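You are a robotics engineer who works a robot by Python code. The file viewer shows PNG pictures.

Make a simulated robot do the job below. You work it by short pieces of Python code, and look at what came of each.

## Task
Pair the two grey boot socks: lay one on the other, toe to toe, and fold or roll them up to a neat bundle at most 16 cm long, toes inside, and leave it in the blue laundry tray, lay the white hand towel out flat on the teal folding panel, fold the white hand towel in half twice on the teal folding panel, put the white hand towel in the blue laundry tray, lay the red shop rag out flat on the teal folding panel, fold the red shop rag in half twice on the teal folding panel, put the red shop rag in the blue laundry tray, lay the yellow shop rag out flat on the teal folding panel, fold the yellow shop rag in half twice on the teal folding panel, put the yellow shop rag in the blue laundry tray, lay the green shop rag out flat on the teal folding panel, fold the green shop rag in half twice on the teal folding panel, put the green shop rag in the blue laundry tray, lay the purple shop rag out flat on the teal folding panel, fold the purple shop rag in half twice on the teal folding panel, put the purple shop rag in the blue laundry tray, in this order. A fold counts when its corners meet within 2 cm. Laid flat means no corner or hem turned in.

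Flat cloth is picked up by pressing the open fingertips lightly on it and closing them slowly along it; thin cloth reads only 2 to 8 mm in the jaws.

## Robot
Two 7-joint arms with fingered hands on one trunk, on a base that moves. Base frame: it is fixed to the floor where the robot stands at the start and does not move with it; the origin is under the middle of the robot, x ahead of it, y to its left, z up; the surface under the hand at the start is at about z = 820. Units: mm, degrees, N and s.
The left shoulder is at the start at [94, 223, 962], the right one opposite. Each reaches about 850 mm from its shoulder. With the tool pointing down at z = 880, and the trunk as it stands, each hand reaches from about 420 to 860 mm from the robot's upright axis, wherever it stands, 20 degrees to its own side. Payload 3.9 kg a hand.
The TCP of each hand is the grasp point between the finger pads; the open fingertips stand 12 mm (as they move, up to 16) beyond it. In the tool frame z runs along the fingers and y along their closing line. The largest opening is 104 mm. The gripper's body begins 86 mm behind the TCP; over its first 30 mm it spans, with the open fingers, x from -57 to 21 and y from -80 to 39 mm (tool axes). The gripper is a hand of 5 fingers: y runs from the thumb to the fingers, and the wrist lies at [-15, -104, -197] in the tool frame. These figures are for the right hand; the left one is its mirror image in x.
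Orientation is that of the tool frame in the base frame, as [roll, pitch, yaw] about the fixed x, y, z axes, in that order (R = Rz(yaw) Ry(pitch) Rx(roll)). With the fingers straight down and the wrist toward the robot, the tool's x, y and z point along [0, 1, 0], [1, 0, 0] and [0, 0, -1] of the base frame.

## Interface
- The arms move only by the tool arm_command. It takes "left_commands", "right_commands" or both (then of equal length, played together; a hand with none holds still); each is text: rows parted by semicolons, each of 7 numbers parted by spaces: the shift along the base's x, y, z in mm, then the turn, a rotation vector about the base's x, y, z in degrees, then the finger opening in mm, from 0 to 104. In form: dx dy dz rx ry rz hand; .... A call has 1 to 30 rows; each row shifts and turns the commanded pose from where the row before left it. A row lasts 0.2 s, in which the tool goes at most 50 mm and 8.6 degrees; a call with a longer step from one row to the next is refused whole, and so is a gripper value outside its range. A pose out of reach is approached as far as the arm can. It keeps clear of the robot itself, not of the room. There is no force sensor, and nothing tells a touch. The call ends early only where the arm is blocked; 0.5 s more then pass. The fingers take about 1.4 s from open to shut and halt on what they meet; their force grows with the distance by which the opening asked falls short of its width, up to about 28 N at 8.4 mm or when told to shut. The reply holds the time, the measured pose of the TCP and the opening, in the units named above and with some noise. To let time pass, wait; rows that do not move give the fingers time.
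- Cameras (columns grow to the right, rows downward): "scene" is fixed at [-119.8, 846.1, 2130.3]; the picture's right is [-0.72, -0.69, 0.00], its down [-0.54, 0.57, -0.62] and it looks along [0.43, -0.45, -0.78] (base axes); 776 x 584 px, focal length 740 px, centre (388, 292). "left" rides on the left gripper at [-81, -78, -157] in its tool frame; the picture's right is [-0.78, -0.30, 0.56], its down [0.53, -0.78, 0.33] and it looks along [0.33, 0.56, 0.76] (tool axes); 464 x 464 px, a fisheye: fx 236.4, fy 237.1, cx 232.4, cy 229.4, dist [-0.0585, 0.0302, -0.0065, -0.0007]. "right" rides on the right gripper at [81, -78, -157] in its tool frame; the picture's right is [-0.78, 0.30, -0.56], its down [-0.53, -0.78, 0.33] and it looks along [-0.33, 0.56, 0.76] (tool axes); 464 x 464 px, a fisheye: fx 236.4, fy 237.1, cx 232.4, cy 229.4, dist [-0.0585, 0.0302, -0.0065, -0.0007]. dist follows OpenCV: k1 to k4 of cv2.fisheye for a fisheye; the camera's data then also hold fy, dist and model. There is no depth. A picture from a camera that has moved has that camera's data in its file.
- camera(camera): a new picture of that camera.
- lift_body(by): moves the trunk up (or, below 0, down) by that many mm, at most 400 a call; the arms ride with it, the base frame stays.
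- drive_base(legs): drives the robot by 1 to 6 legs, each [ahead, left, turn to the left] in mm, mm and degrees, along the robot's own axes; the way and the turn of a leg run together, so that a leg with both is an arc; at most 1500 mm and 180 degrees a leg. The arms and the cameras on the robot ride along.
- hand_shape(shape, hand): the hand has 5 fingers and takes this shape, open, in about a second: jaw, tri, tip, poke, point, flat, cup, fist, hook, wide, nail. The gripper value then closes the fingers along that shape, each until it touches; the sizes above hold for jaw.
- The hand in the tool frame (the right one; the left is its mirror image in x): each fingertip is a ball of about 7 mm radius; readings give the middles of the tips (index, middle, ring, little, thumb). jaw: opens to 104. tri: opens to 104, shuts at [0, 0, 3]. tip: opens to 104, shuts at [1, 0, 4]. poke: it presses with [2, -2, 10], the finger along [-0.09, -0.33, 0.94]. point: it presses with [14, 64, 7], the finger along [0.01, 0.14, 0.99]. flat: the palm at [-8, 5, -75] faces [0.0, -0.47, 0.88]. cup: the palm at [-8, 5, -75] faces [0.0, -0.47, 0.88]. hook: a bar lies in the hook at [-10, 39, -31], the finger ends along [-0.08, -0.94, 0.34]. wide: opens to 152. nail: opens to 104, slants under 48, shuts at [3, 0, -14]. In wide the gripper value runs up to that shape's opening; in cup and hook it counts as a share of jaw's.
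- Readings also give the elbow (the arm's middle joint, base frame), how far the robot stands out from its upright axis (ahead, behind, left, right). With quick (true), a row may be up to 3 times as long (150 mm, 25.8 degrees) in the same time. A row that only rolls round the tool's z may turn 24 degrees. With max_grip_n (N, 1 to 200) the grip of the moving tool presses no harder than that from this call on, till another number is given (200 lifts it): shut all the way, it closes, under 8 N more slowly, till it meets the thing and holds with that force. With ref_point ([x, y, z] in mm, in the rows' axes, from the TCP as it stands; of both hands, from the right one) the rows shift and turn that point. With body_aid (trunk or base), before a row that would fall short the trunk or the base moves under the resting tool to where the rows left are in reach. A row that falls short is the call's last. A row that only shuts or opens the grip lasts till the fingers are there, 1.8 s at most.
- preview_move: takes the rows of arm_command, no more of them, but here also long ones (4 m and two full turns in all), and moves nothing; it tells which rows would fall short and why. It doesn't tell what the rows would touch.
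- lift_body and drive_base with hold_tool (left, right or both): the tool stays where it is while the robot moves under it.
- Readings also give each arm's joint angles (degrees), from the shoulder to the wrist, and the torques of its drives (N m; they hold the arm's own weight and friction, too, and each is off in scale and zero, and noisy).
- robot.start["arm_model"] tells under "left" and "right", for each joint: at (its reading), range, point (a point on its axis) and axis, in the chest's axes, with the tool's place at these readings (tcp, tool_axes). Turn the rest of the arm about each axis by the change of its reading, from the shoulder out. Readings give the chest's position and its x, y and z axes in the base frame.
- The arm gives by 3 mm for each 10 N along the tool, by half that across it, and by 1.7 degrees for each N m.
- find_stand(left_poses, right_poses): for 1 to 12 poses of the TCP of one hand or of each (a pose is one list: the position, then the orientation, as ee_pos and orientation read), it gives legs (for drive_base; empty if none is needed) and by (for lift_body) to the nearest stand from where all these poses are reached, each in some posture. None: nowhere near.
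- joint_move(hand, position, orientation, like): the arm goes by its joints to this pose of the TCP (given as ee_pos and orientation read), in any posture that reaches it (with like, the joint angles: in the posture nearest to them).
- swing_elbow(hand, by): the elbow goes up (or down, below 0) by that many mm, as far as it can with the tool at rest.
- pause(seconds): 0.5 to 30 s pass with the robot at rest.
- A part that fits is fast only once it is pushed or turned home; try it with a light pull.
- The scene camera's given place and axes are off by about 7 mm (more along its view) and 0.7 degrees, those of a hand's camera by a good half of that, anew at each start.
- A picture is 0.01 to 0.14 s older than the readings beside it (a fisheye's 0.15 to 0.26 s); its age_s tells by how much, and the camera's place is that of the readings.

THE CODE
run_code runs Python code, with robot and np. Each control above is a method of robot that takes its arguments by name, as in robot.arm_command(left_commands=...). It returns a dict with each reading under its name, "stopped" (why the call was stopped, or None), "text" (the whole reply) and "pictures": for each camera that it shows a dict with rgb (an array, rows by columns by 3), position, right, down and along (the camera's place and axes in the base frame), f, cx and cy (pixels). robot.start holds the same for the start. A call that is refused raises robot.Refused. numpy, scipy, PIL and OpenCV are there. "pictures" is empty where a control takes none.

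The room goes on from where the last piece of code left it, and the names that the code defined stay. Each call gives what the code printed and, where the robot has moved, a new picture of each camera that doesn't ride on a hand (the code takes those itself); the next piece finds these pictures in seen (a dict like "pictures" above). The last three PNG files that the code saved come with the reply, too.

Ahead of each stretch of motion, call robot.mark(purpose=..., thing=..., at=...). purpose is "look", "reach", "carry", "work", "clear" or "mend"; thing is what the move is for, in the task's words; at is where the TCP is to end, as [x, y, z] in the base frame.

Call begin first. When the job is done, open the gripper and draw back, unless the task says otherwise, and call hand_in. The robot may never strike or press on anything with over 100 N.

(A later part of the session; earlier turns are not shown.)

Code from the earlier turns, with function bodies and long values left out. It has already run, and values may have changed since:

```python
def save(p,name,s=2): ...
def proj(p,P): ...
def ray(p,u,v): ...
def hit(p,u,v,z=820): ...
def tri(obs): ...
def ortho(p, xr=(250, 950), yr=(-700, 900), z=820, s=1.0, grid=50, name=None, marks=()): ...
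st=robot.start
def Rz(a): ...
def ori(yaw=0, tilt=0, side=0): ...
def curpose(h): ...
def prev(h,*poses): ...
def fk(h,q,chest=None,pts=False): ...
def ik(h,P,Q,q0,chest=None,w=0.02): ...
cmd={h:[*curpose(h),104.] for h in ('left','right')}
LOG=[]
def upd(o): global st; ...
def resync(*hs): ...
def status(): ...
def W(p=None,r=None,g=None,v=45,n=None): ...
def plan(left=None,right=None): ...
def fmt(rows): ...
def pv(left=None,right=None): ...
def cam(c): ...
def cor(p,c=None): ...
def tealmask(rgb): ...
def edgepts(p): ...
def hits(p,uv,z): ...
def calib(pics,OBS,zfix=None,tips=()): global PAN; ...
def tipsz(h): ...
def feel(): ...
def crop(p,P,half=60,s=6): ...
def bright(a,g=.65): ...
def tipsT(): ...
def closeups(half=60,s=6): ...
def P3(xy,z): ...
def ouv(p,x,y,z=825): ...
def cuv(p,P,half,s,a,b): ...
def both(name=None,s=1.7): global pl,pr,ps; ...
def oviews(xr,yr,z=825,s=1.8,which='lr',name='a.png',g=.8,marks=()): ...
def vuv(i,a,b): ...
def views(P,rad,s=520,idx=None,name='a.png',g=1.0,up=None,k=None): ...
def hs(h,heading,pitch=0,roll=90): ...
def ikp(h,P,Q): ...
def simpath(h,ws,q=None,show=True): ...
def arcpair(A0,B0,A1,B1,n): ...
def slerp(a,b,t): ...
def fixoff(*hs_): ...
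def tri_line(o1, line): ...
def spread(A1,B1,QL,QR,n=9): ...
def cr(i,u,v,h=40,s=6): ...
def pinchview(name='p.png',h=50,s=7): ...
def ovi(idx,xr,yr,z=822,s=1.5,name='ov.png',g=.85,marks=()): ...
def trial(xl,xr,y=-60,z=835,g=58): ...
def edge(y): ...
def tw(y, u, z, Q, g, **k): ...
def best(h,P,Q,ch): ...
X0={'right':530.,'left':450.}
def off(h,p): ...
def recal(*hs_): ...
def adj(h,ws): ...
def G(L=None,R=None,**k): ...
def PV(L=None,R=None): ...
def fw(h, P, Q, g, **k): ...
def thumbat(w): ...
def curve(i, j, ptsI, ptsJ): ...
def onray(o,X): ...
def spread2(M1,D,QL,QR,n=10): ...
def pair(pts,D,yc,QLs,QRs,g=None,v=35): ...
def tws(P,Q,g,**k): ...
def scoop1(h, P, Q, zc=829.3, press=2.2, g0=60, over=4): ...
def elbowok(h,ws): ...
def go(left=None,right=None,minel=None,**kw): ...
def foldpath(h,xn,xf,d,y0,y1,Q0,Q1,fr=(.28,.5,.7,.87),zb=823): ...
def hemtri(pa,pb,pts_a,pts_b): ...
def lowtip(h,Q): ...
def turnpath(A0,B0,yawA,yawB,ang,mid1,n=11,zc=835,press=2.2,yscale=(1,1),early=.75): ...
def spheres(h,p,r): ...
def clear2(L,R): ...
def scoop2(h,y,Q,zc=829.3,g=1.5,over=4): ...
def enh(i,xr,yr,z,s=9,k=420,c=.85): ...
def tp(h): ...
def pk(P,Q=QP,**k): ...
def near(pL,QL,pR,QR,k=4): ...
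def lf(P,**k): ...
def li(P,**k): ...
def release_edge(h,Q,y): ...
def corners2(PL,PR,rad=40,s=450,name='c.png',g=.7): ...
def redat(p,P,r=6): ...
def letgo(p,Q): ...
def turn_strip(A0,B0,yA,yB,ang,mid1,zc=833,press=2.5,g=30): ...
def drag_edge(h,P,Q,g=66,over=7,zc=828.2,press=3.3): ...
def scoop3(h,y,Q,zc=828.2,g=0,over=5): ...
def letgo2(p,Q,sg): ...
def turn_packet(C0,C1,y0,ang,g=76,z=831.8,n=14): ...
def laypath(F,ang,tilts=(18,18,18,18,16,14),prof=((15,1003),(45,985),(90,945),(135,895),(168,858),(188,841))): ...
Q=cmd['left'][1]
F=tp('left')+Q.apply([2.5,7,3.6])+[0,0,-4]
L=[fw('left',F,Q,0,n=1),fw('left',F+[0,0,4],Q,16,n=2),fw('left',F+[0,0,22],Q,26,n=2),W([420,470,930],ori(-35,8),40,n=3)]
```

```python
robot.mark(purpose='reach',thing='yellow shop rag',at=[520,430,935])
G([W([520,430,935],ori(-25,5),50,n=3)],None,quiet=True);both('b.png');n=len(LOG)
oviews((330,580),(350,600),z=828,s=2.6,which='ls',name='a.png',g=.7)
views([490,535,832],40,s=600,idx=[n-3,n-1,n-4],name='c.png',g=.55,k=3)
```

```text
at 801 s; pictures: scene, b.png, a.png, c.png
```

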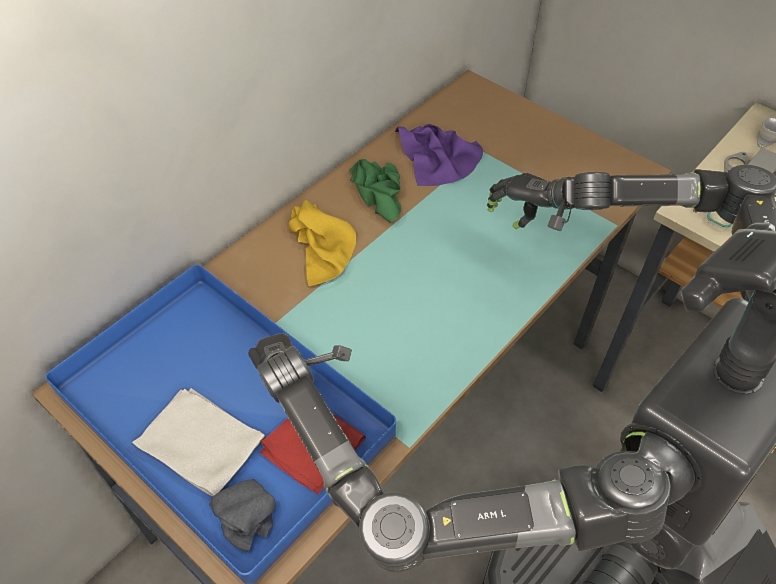

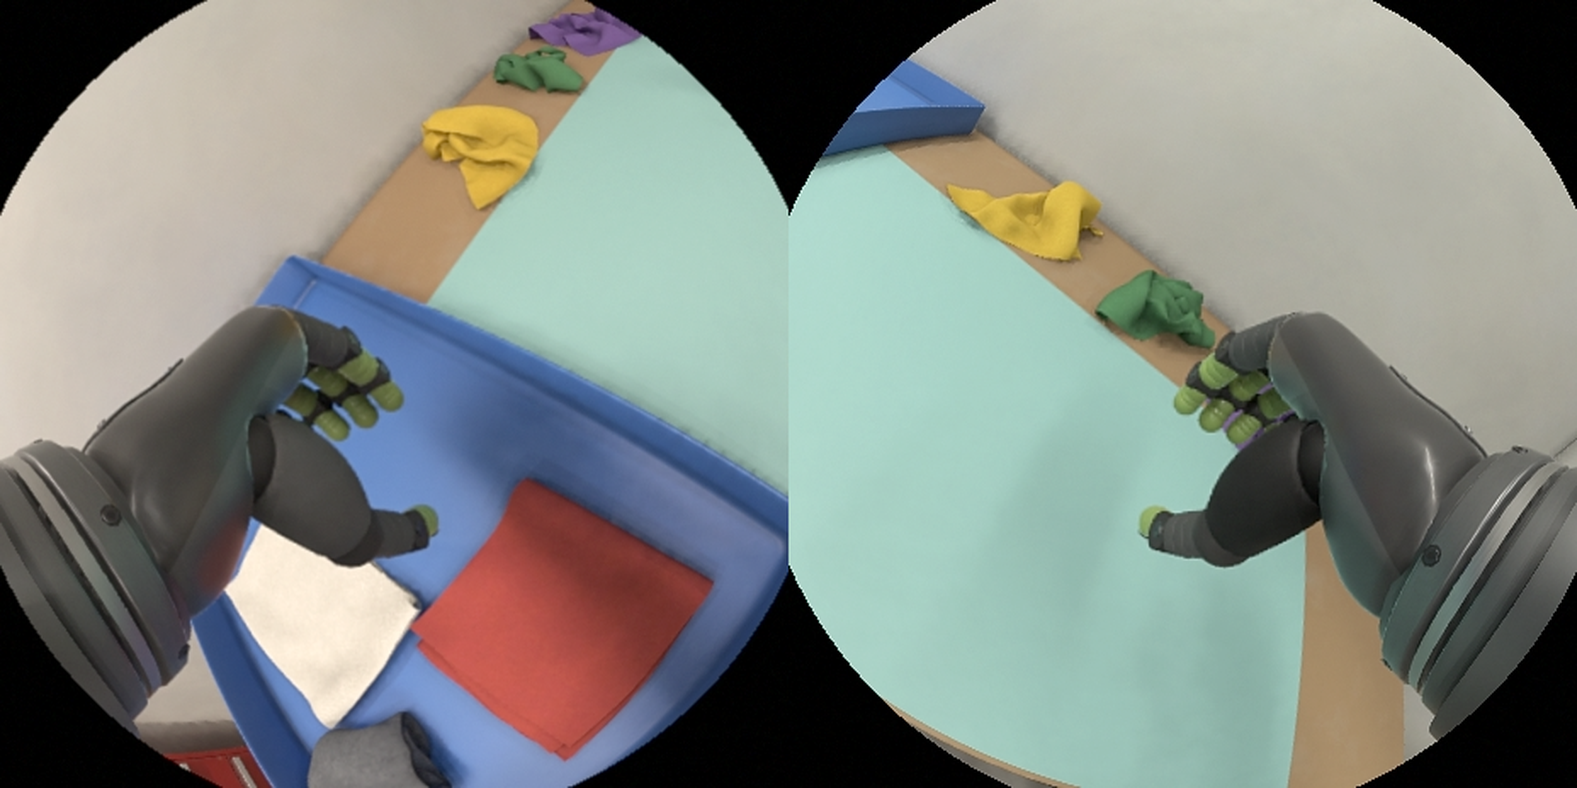

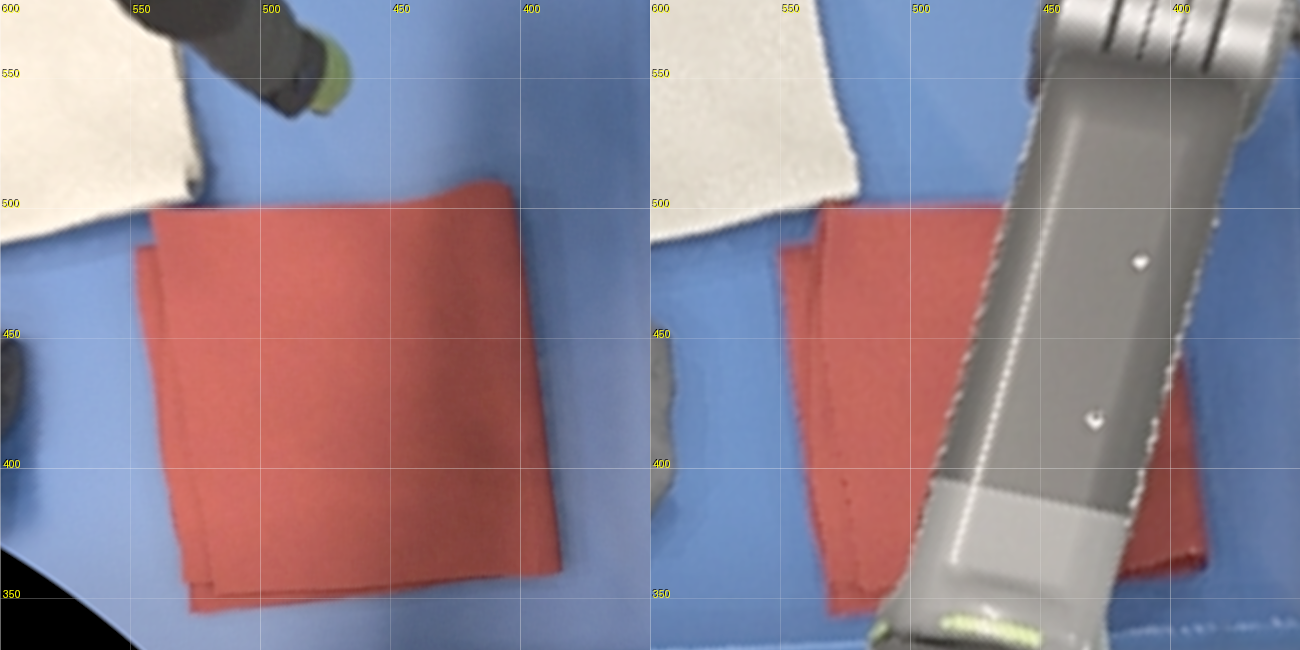

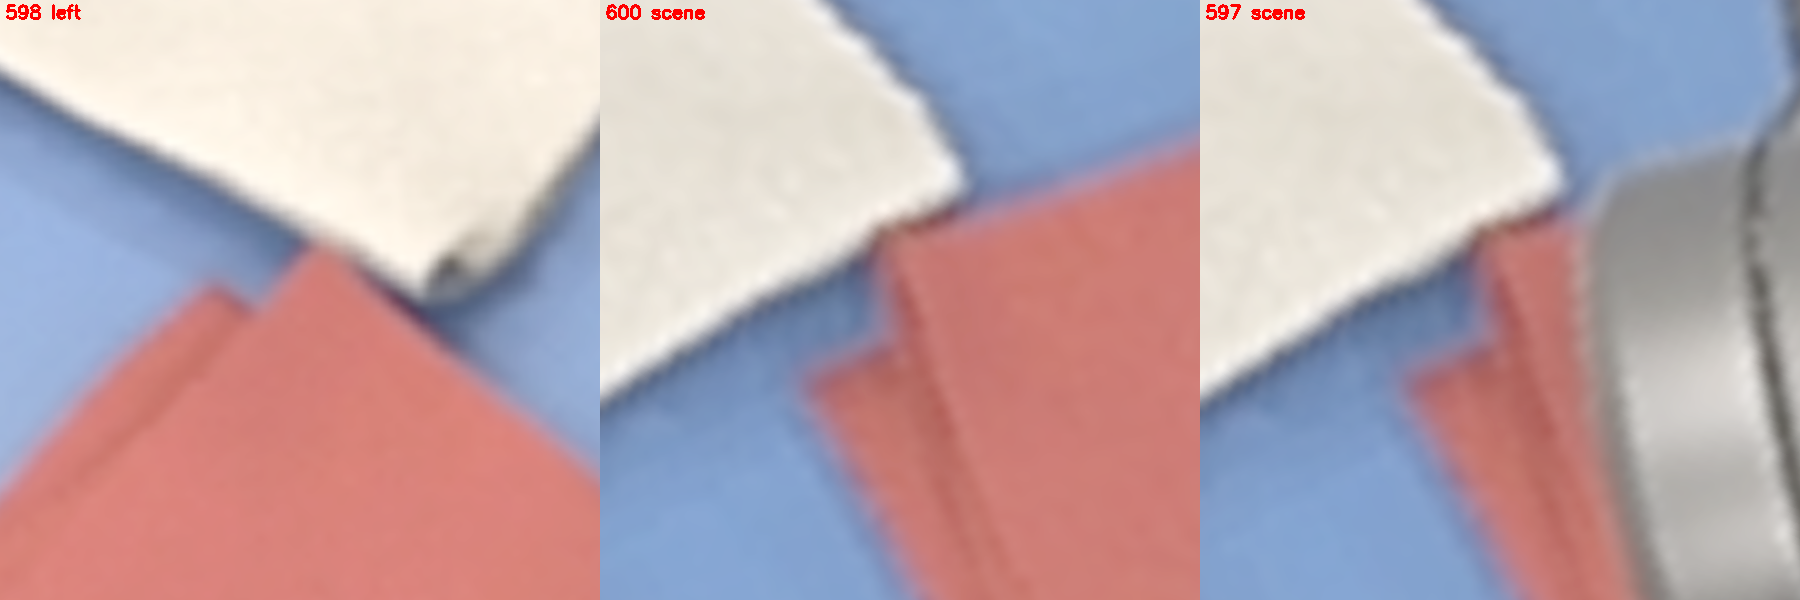

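```python
status()
both('b.png')
```

```text
left [518.1 432.1 936.6] err [-1.9  2.1 -0.1] ang 0.1 gap 49.0 elbow [120.0, 555.0, 1102.0] q [81, 53, -72, 70, 89, -53, -13]
right [ 468.9 -167.5  950. ] err [-0.8  0.2  1.7] ang 0.2 gap 49.6 elbow [81.0, -416.0, 1096.0] q [77, 60, -77, 107, 41, -48, 51]
at 801 s; pictures: b.png
```

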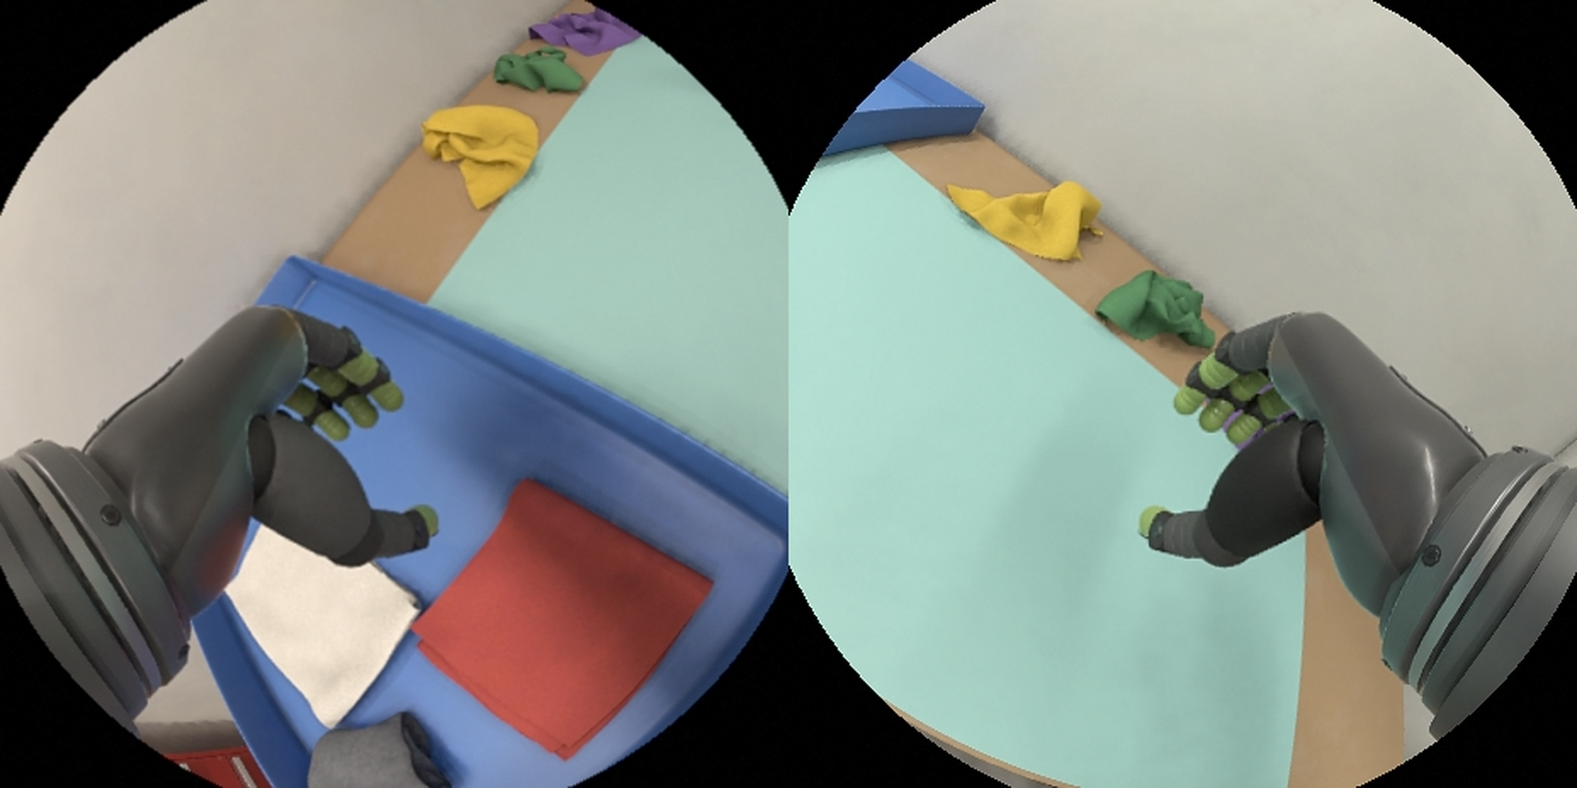

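```python
views((790,110,835),150,s=520,name='a.png',g=.9)
oviews((640,960),(-30,260),z=826,s=1.8,which='lrs',name='c.png',g=.9)
```

```text
at 801 s; pictures: a.png, c.png
```

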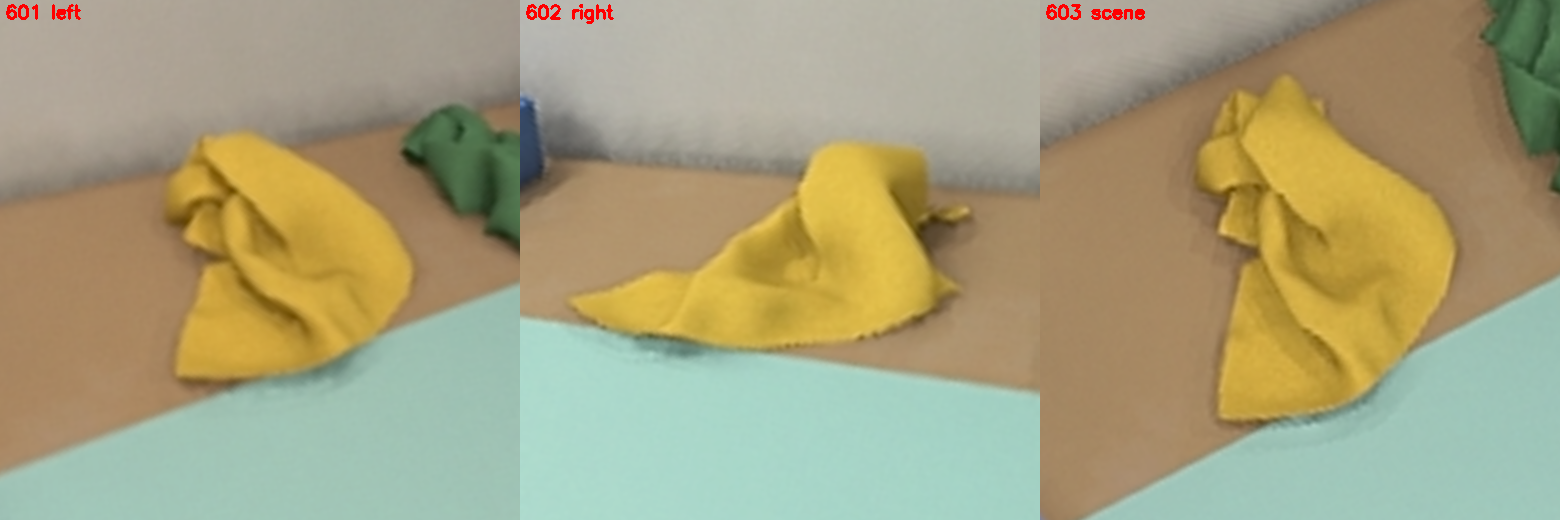

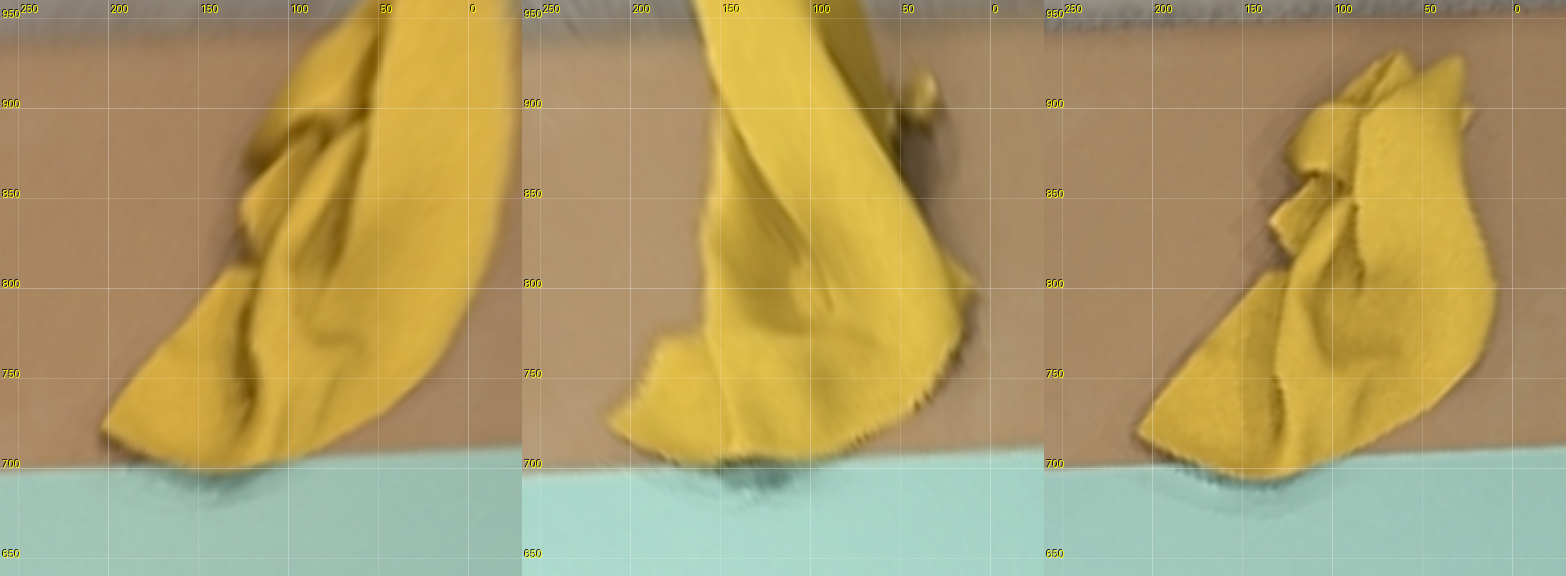

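```python
print(tri([vuv(601,178,377),vuv(602,570,301),vuv(603,1220,417)]))
curve(602,603,[(600,322),(670,335),(750,346),(850,338),(900,322),(935,305),(958,290)],[(1220,417),(1300,415),(1365,395),(1410,345),(1445,290),(1455,245),(1440,205)])
views((790,20,830),60,s=520,name='a.png',g=.9)
views((730,180,830),60,s=520,name='c.png',g=.9)
print(st['text'][:1500] if 'text' in st else st.keys())
```

```text
(array([718.4, 207.2, 828.4]), [1.5, 0.3, 1.6])
(600, 322) [1305.  413.] (array([693.4, 169.3, 834.6]), [0.1, 0.1])
(670, 335) [1374.  385.] (array([690.4, 125.2, 836.2]), [0.0, 0.0])
(750, 346) [1404.  351.] (array([708.9,  90.7, 825.8]), [0.1, 0.1])
(850, 338) [1442.  295.] (array([734.3,  46.4, 824.5]), [0.0, 0.0])
(900, 322) [1452.  256.] (array([753.6,  25.9, 827.4]), [0.2, 0.2])
(935, 305) [1448.  225.] (array([775.6,  13.9, 827.7]), [0.2, 0.2])
(958, 290) [1440.  205.] (array([792.5,   7.1, 828. ]), [1.9, 1.9])
clock: 801.4
left_ee_pos: [518.1, 432.1, 936.6]
left_orientation: [175.0, 0.0, 64.9]
left_finger_gap: 49.0
left_shape: jaw
left_fingertips: [[-5.7, 32.3, 4.6], [10.5, 31.3, 3.7], [28.6, 32.5, 0.7], [42.1, 34.8, -11.9], [-0.1, -32.5, 2.2]]
left_joint angles: [81.2, 53.1, -72.4, 69.5, 88.8, -53.2, -12.6]
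left_joint torques: [15.04, 2.19, 7.14, 1.57, 0.03, 0.94, 0.0]
left_elbow: [119.6, 555.1, 1102.3]
right_ee_pos: [468.9, -167.5, 950.0]
right_orientation: [160.0, 0.1, 100.2]
right_finger_gap: 49.6
right_shape: jaw
right_fingertips: [[6.0, 31.7, 4.2], [-11.5, 31.5, 4.1], [-26.9, 32.1, 0.0], [-42.0, 34.6, -11.6], [-0.1, -33.4, 2.7]]
right_joint angles: [77.3, 59.9, -77.1, 106.6, 40.8, -47.6, 51.4]
right_joint torques: [11.53, 2.92, 8.34, 0.35, -0.56, 0.58, -0.14]
right_elbow: [81.2, -415.7, 1096.4]
left joints allow a turn about the tool's z of: [50.0, -140.0]
trunk travel left (down, up): [-260.0, 131.0]
robot x, y, heading: [-123.3, 82.6, -0.0]
stands out: [706.0, 388.0, 544.0, 568.0]
chest position: [-131.4, 82.9, 1145.0]
chest axes: [[0.9979, -0.0034, -0.0643], [0.0034, 1.0, -0.0004], [0.0643, 0.0002, 0.9979]]
at 801 s; pictures: a.png, c.png
```

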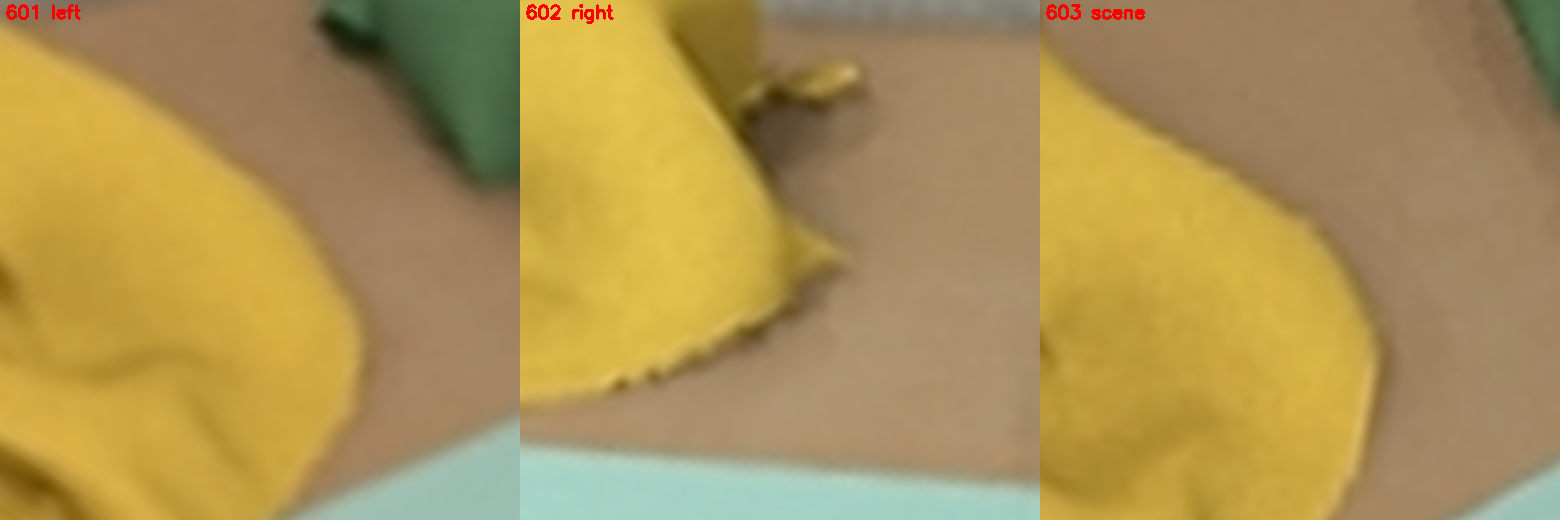

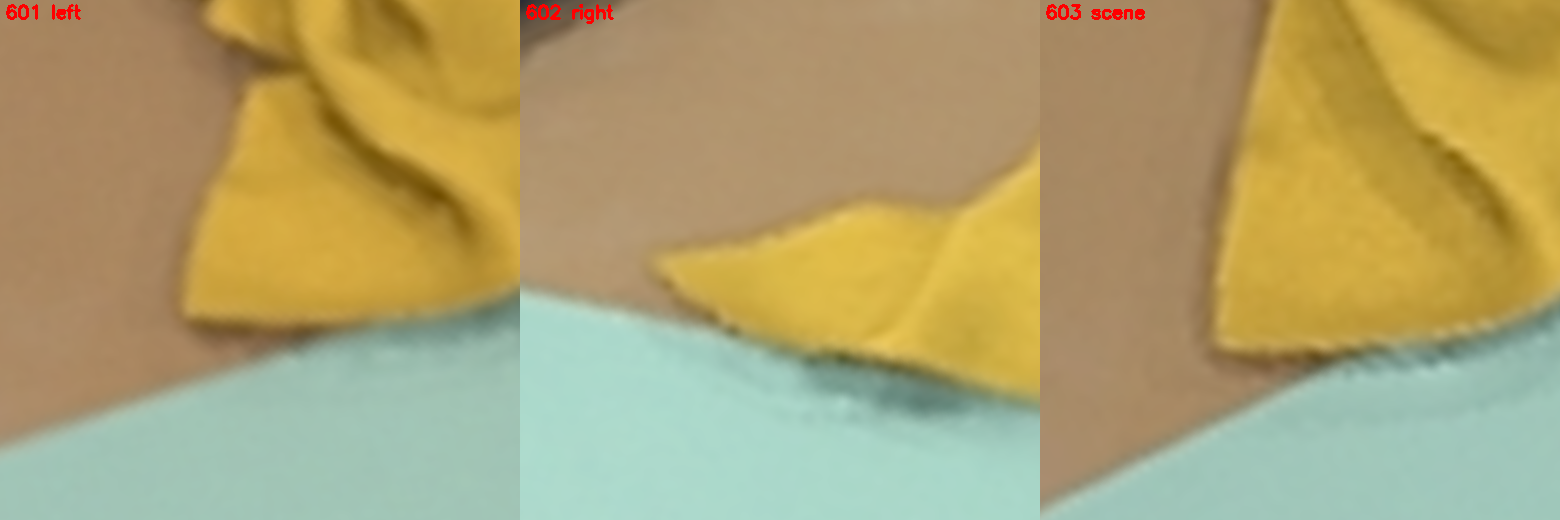

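```python
robot.mark(purpose='reach',thing='yellow shop rag',at=[696,195,833])
o=upd(robot.drive_base(legs=[[118,0,0]]));resync()
for h in ('left','right'): X0[h]=cmd[h][0][0]
print(o['stopped'],st['robot x, y, heading'])
QA=ori(-36,-7)
L=[fw('left',[715,270,905],ori(-32,-2),56),fw('left',[725,173,856],QA,60,v=30)]
R=[W([620,-80,915],ori(10,5),56)]
PV(L,R)
```

```text
None [-4.5, 83.8, -0.2]
left maxerr 0 min elbow z 1095 min wrist z 1073 q [84, 8, -78, 26, 86, -58, -21] elbow [346.0, 328.0, 1095.0] wrist [639.0, 251.0, 1073.0]
right maxerr 0 min elbow z 1094 min wrist z 1101 q [82, 38, -80, 87, 53, -60, 45] elbow [285.0, -326.0, 1094.0] wrist [503.0, -116.0, 1103.0]
at 803 s; pictures: scene
```

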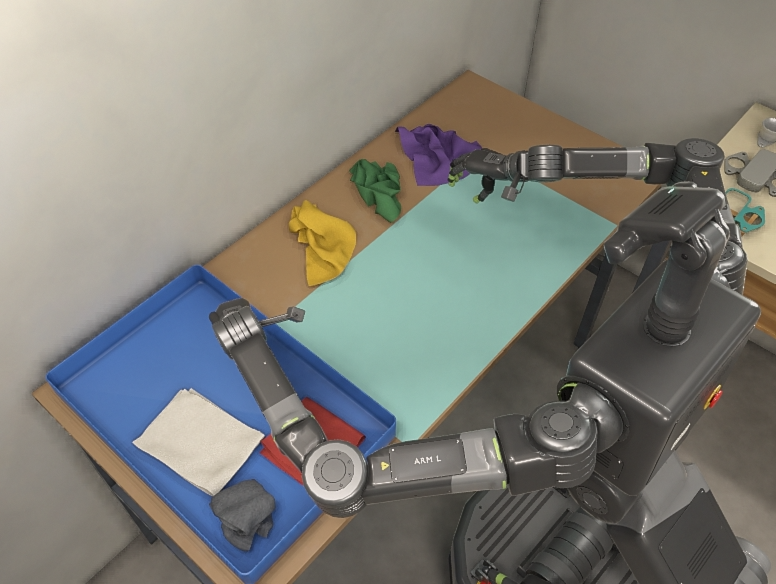

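```python
print(clear2(L,R))
G(L,R);both('b.png');status()
views((770,90,830),130,s=520,name='a.png',g=.9)
```

```text
(143, 7)
t=806.1 rows 8
left [694.5 191.7 864.6] err [ 0.3 -0.6 -0. ] ang 0.2 gap 59.0 elbow [347.0, 335.0, 1095.0] q [84, 9, -76, 30, 84, -59, -19]
right [620.5 -81.8 915.7] err [ 0.5 -1.8  0.4] ang 0.3 gap 55.5 elbow [284.0, -331.0, 1096.0] q [82, 38, -79, 88, 52, -61, 45]
left [694.5 191.7 864.6] err [ 0.3 -0.6 -0. ] ang 0.2 gap 59.0 elbow [347.0, 335.0, 1095.0] q [84, 9, -76, 30, 84, -59, -19]
right [620.5 -81.8 915.7] err [ 0.5 -1.8  0.4] ang 0.3 gap 55.5 elbow [284.0, -331.0, 1096.0] q [82, 38, -79, 88, 52, -61, 45]
at 806 s; pictures: scene, b.png, a.png
```

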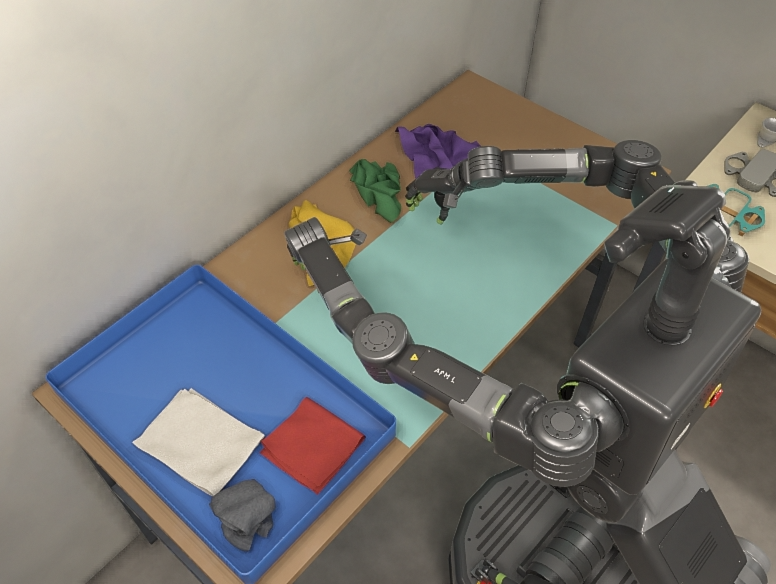

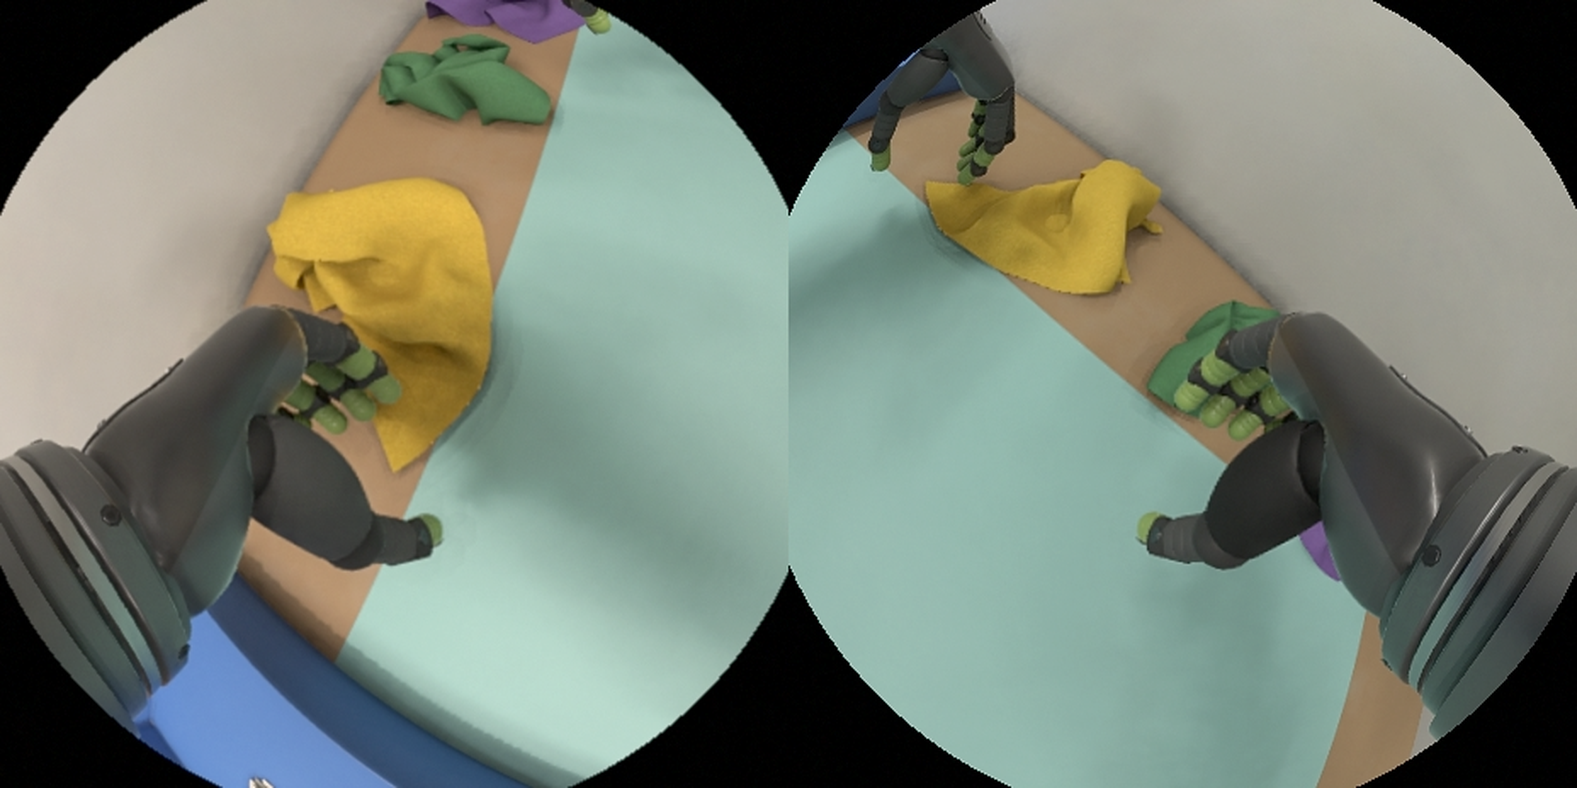

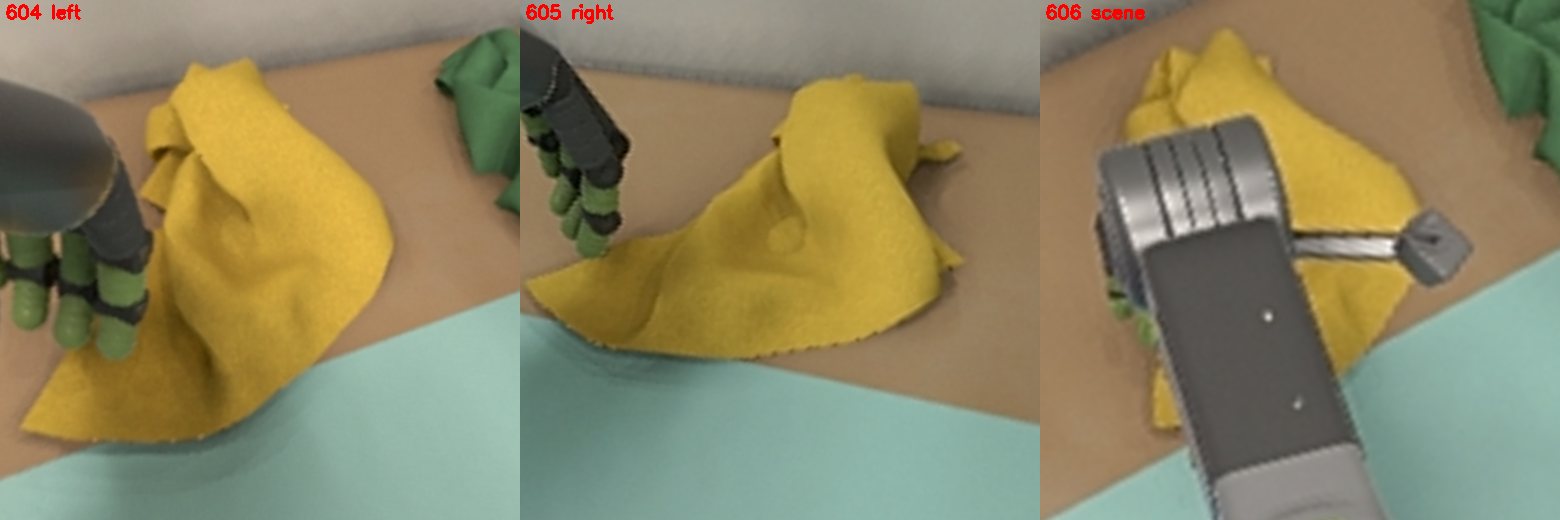

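```python
print(tri([vuv(604,20,431),vuv(605,526,282)]), tipsz('left').round(1))
print(tri([vuv(604,115,342),vuv(605,592,240)]))
views((790,20,830),50,s=520,idx=[604,605,606],name='a.png',g=.9)
```

```text
(array([718.9, 207.9, 826.4]), [0.8, 0.8]) [[721.  165.8 856.9]
 [730.5 179.6 856.3]
 [740.7 193.  860.5]
 [752.6 201.2 872. ]
 [664.1 214.3 866.3]]
(array([726.2, 165.6, 857.8]), [1.0, 1.0])
at 806 s; pictures: a.png
```

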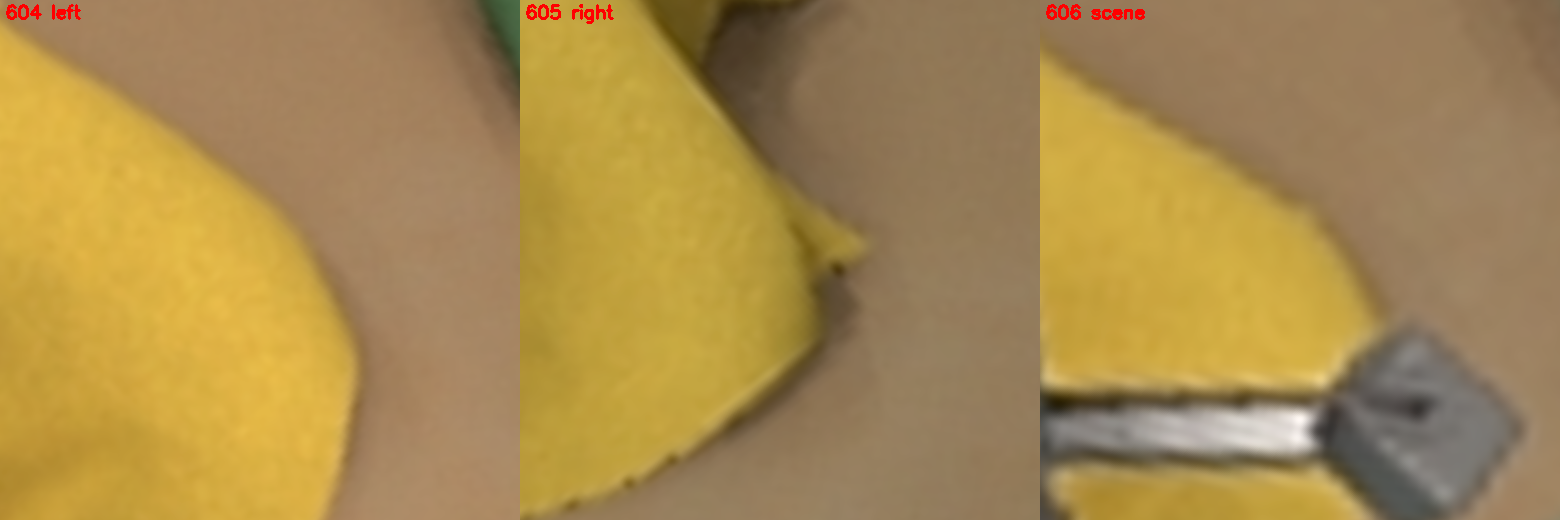

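```python
robot.mark(purpose='work',thing='yellow shop rag',at=[490,215,834])
L=[fw('left',[723,174,838],QA,60,n=1),fw('left',[723,174,825.2],QA,60,n=2),W(n=1),
   fw('left',[690,186,825.6],ori(-30,-7),60,v=18),fw('left',[610,205,825.6],ori(-20,-7),60,v=24),fw('left',[520,212,825.6],ori(-14,-7),60,v=24)]
G(L,None);both('b.png');feel()
oviews((440,960),(-120,300),z=826,s=1.2,which='lrs',name='c.png',g=.9)
```

```text
t=809.4 rows 14
left [486.  216.4 836.6] err [ 1.8 -2.   4.3] ang 1.0 gap 59.4 elbow [269.0, 518.0, 1077.0] q [78, 44, -89, 109, 50, -66, 58]
right [620.2 -81.3 916.2] err [ 0.2 -1.3  0.9] ang 0.3 gap 55.5 elbow [284.0, -329.0, 1096.0] q [83, 38, -81, 88, 53, -60, 46]
left cmdz 832.3 z 836.6 tips [822.4 821.8 826.  837.6 830.7] gap 59.4 tq [11.48, 2.04, 4.34, 2.56, 0.33, -0.15, -0.1]
right cmdz 915.3 z 916.2 tips [907.7 909.  912.8 924.9 903. ] gap 55.5 tq [14.54, 2.03, 7.8, 0.53, -0.54, 0.52, -0.04]
at 809 s; pictures: scene, b.png, c.png
```

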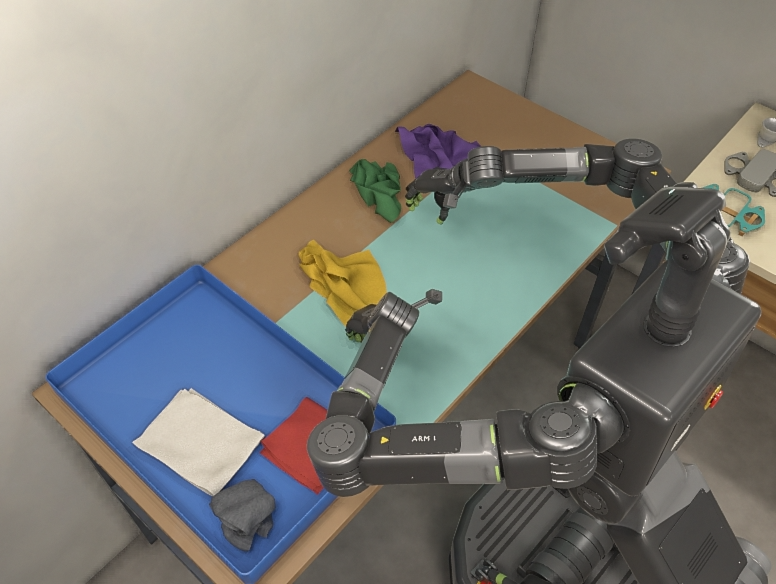

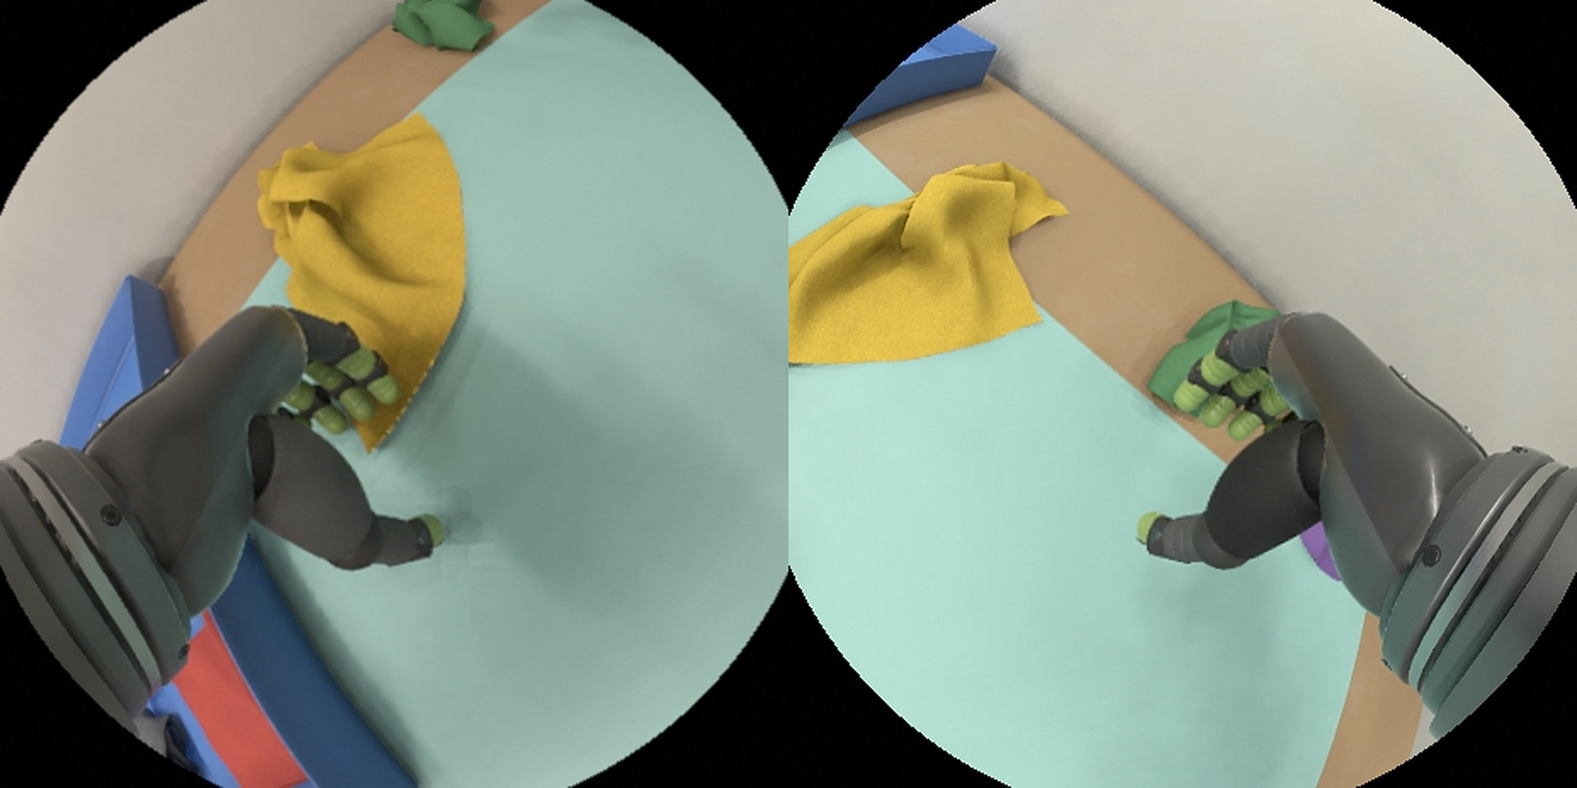

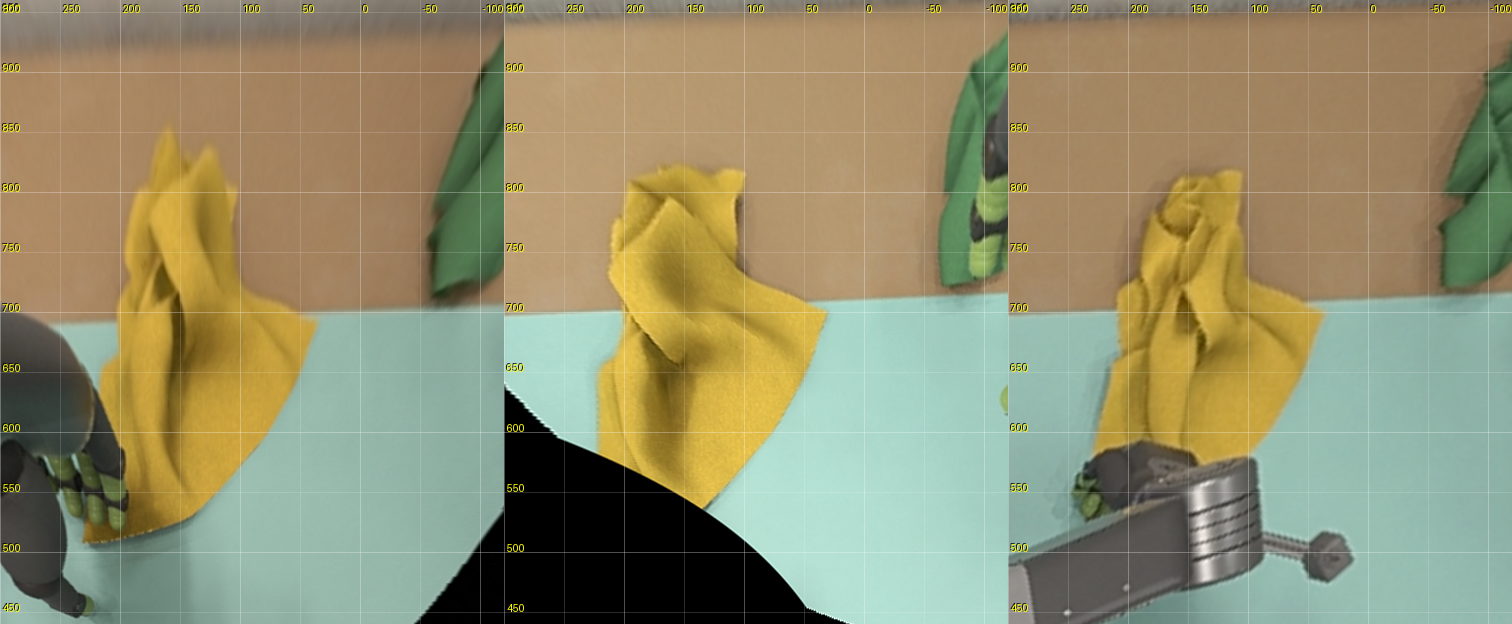

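```python
robot.mark(purpose='reach',thing='yellow shop rag',at=[670,42,834])
QB=ori(58,-7)
R=[fw('right',[678,20,893],ori(38,-2),60,v=30),fw('right',[691,71,850],QB,60,v=30)]
PV(None,R);print(clear2([W()],R))
G(None,R);both('b.png')
oviews((560,800),(-40,200),z=823,s=2.2,which='lrs',name='c.png',g=.9,marks=[tuple(x) for x in tipsz('right')[:2,:2]])
print(tipsz('right').round(1))
```

```text
right maxerr 1 min elbow z 1085 min wrist z 1067 q [85, -6, -70, 9, 91, -64, -50] elbow [343.0, -89.0, 1102.0] wrist [639.0, -34.0, 1067.0]
(142, 4)
t=811.8 rows 7
left [485.  217.  836.7] err [ 0.8 -1.4  4.4] ang 0.9 gap 58.6 elbow [264.0, 518.0, 1081.0] q [78, 44, -89, 109, 50, -66, 58]
right [669.9  41.9 858.6] err [ 0.2  0.3 -0.3] ang 0.2 gap 58.8 elbow [345.0, -92.0, 1104.0] q [85, -6, -70, 10, 91, -64, -50]
[[684.1  75.7 849.8]
 [699.   67.  849.6]
 [712.4  57.2 854.1]
 [728.1  54.8 865.4]
 [650.7   9.7 860.2]]
at 812 s; pictures: scene, b.png, c.png
```

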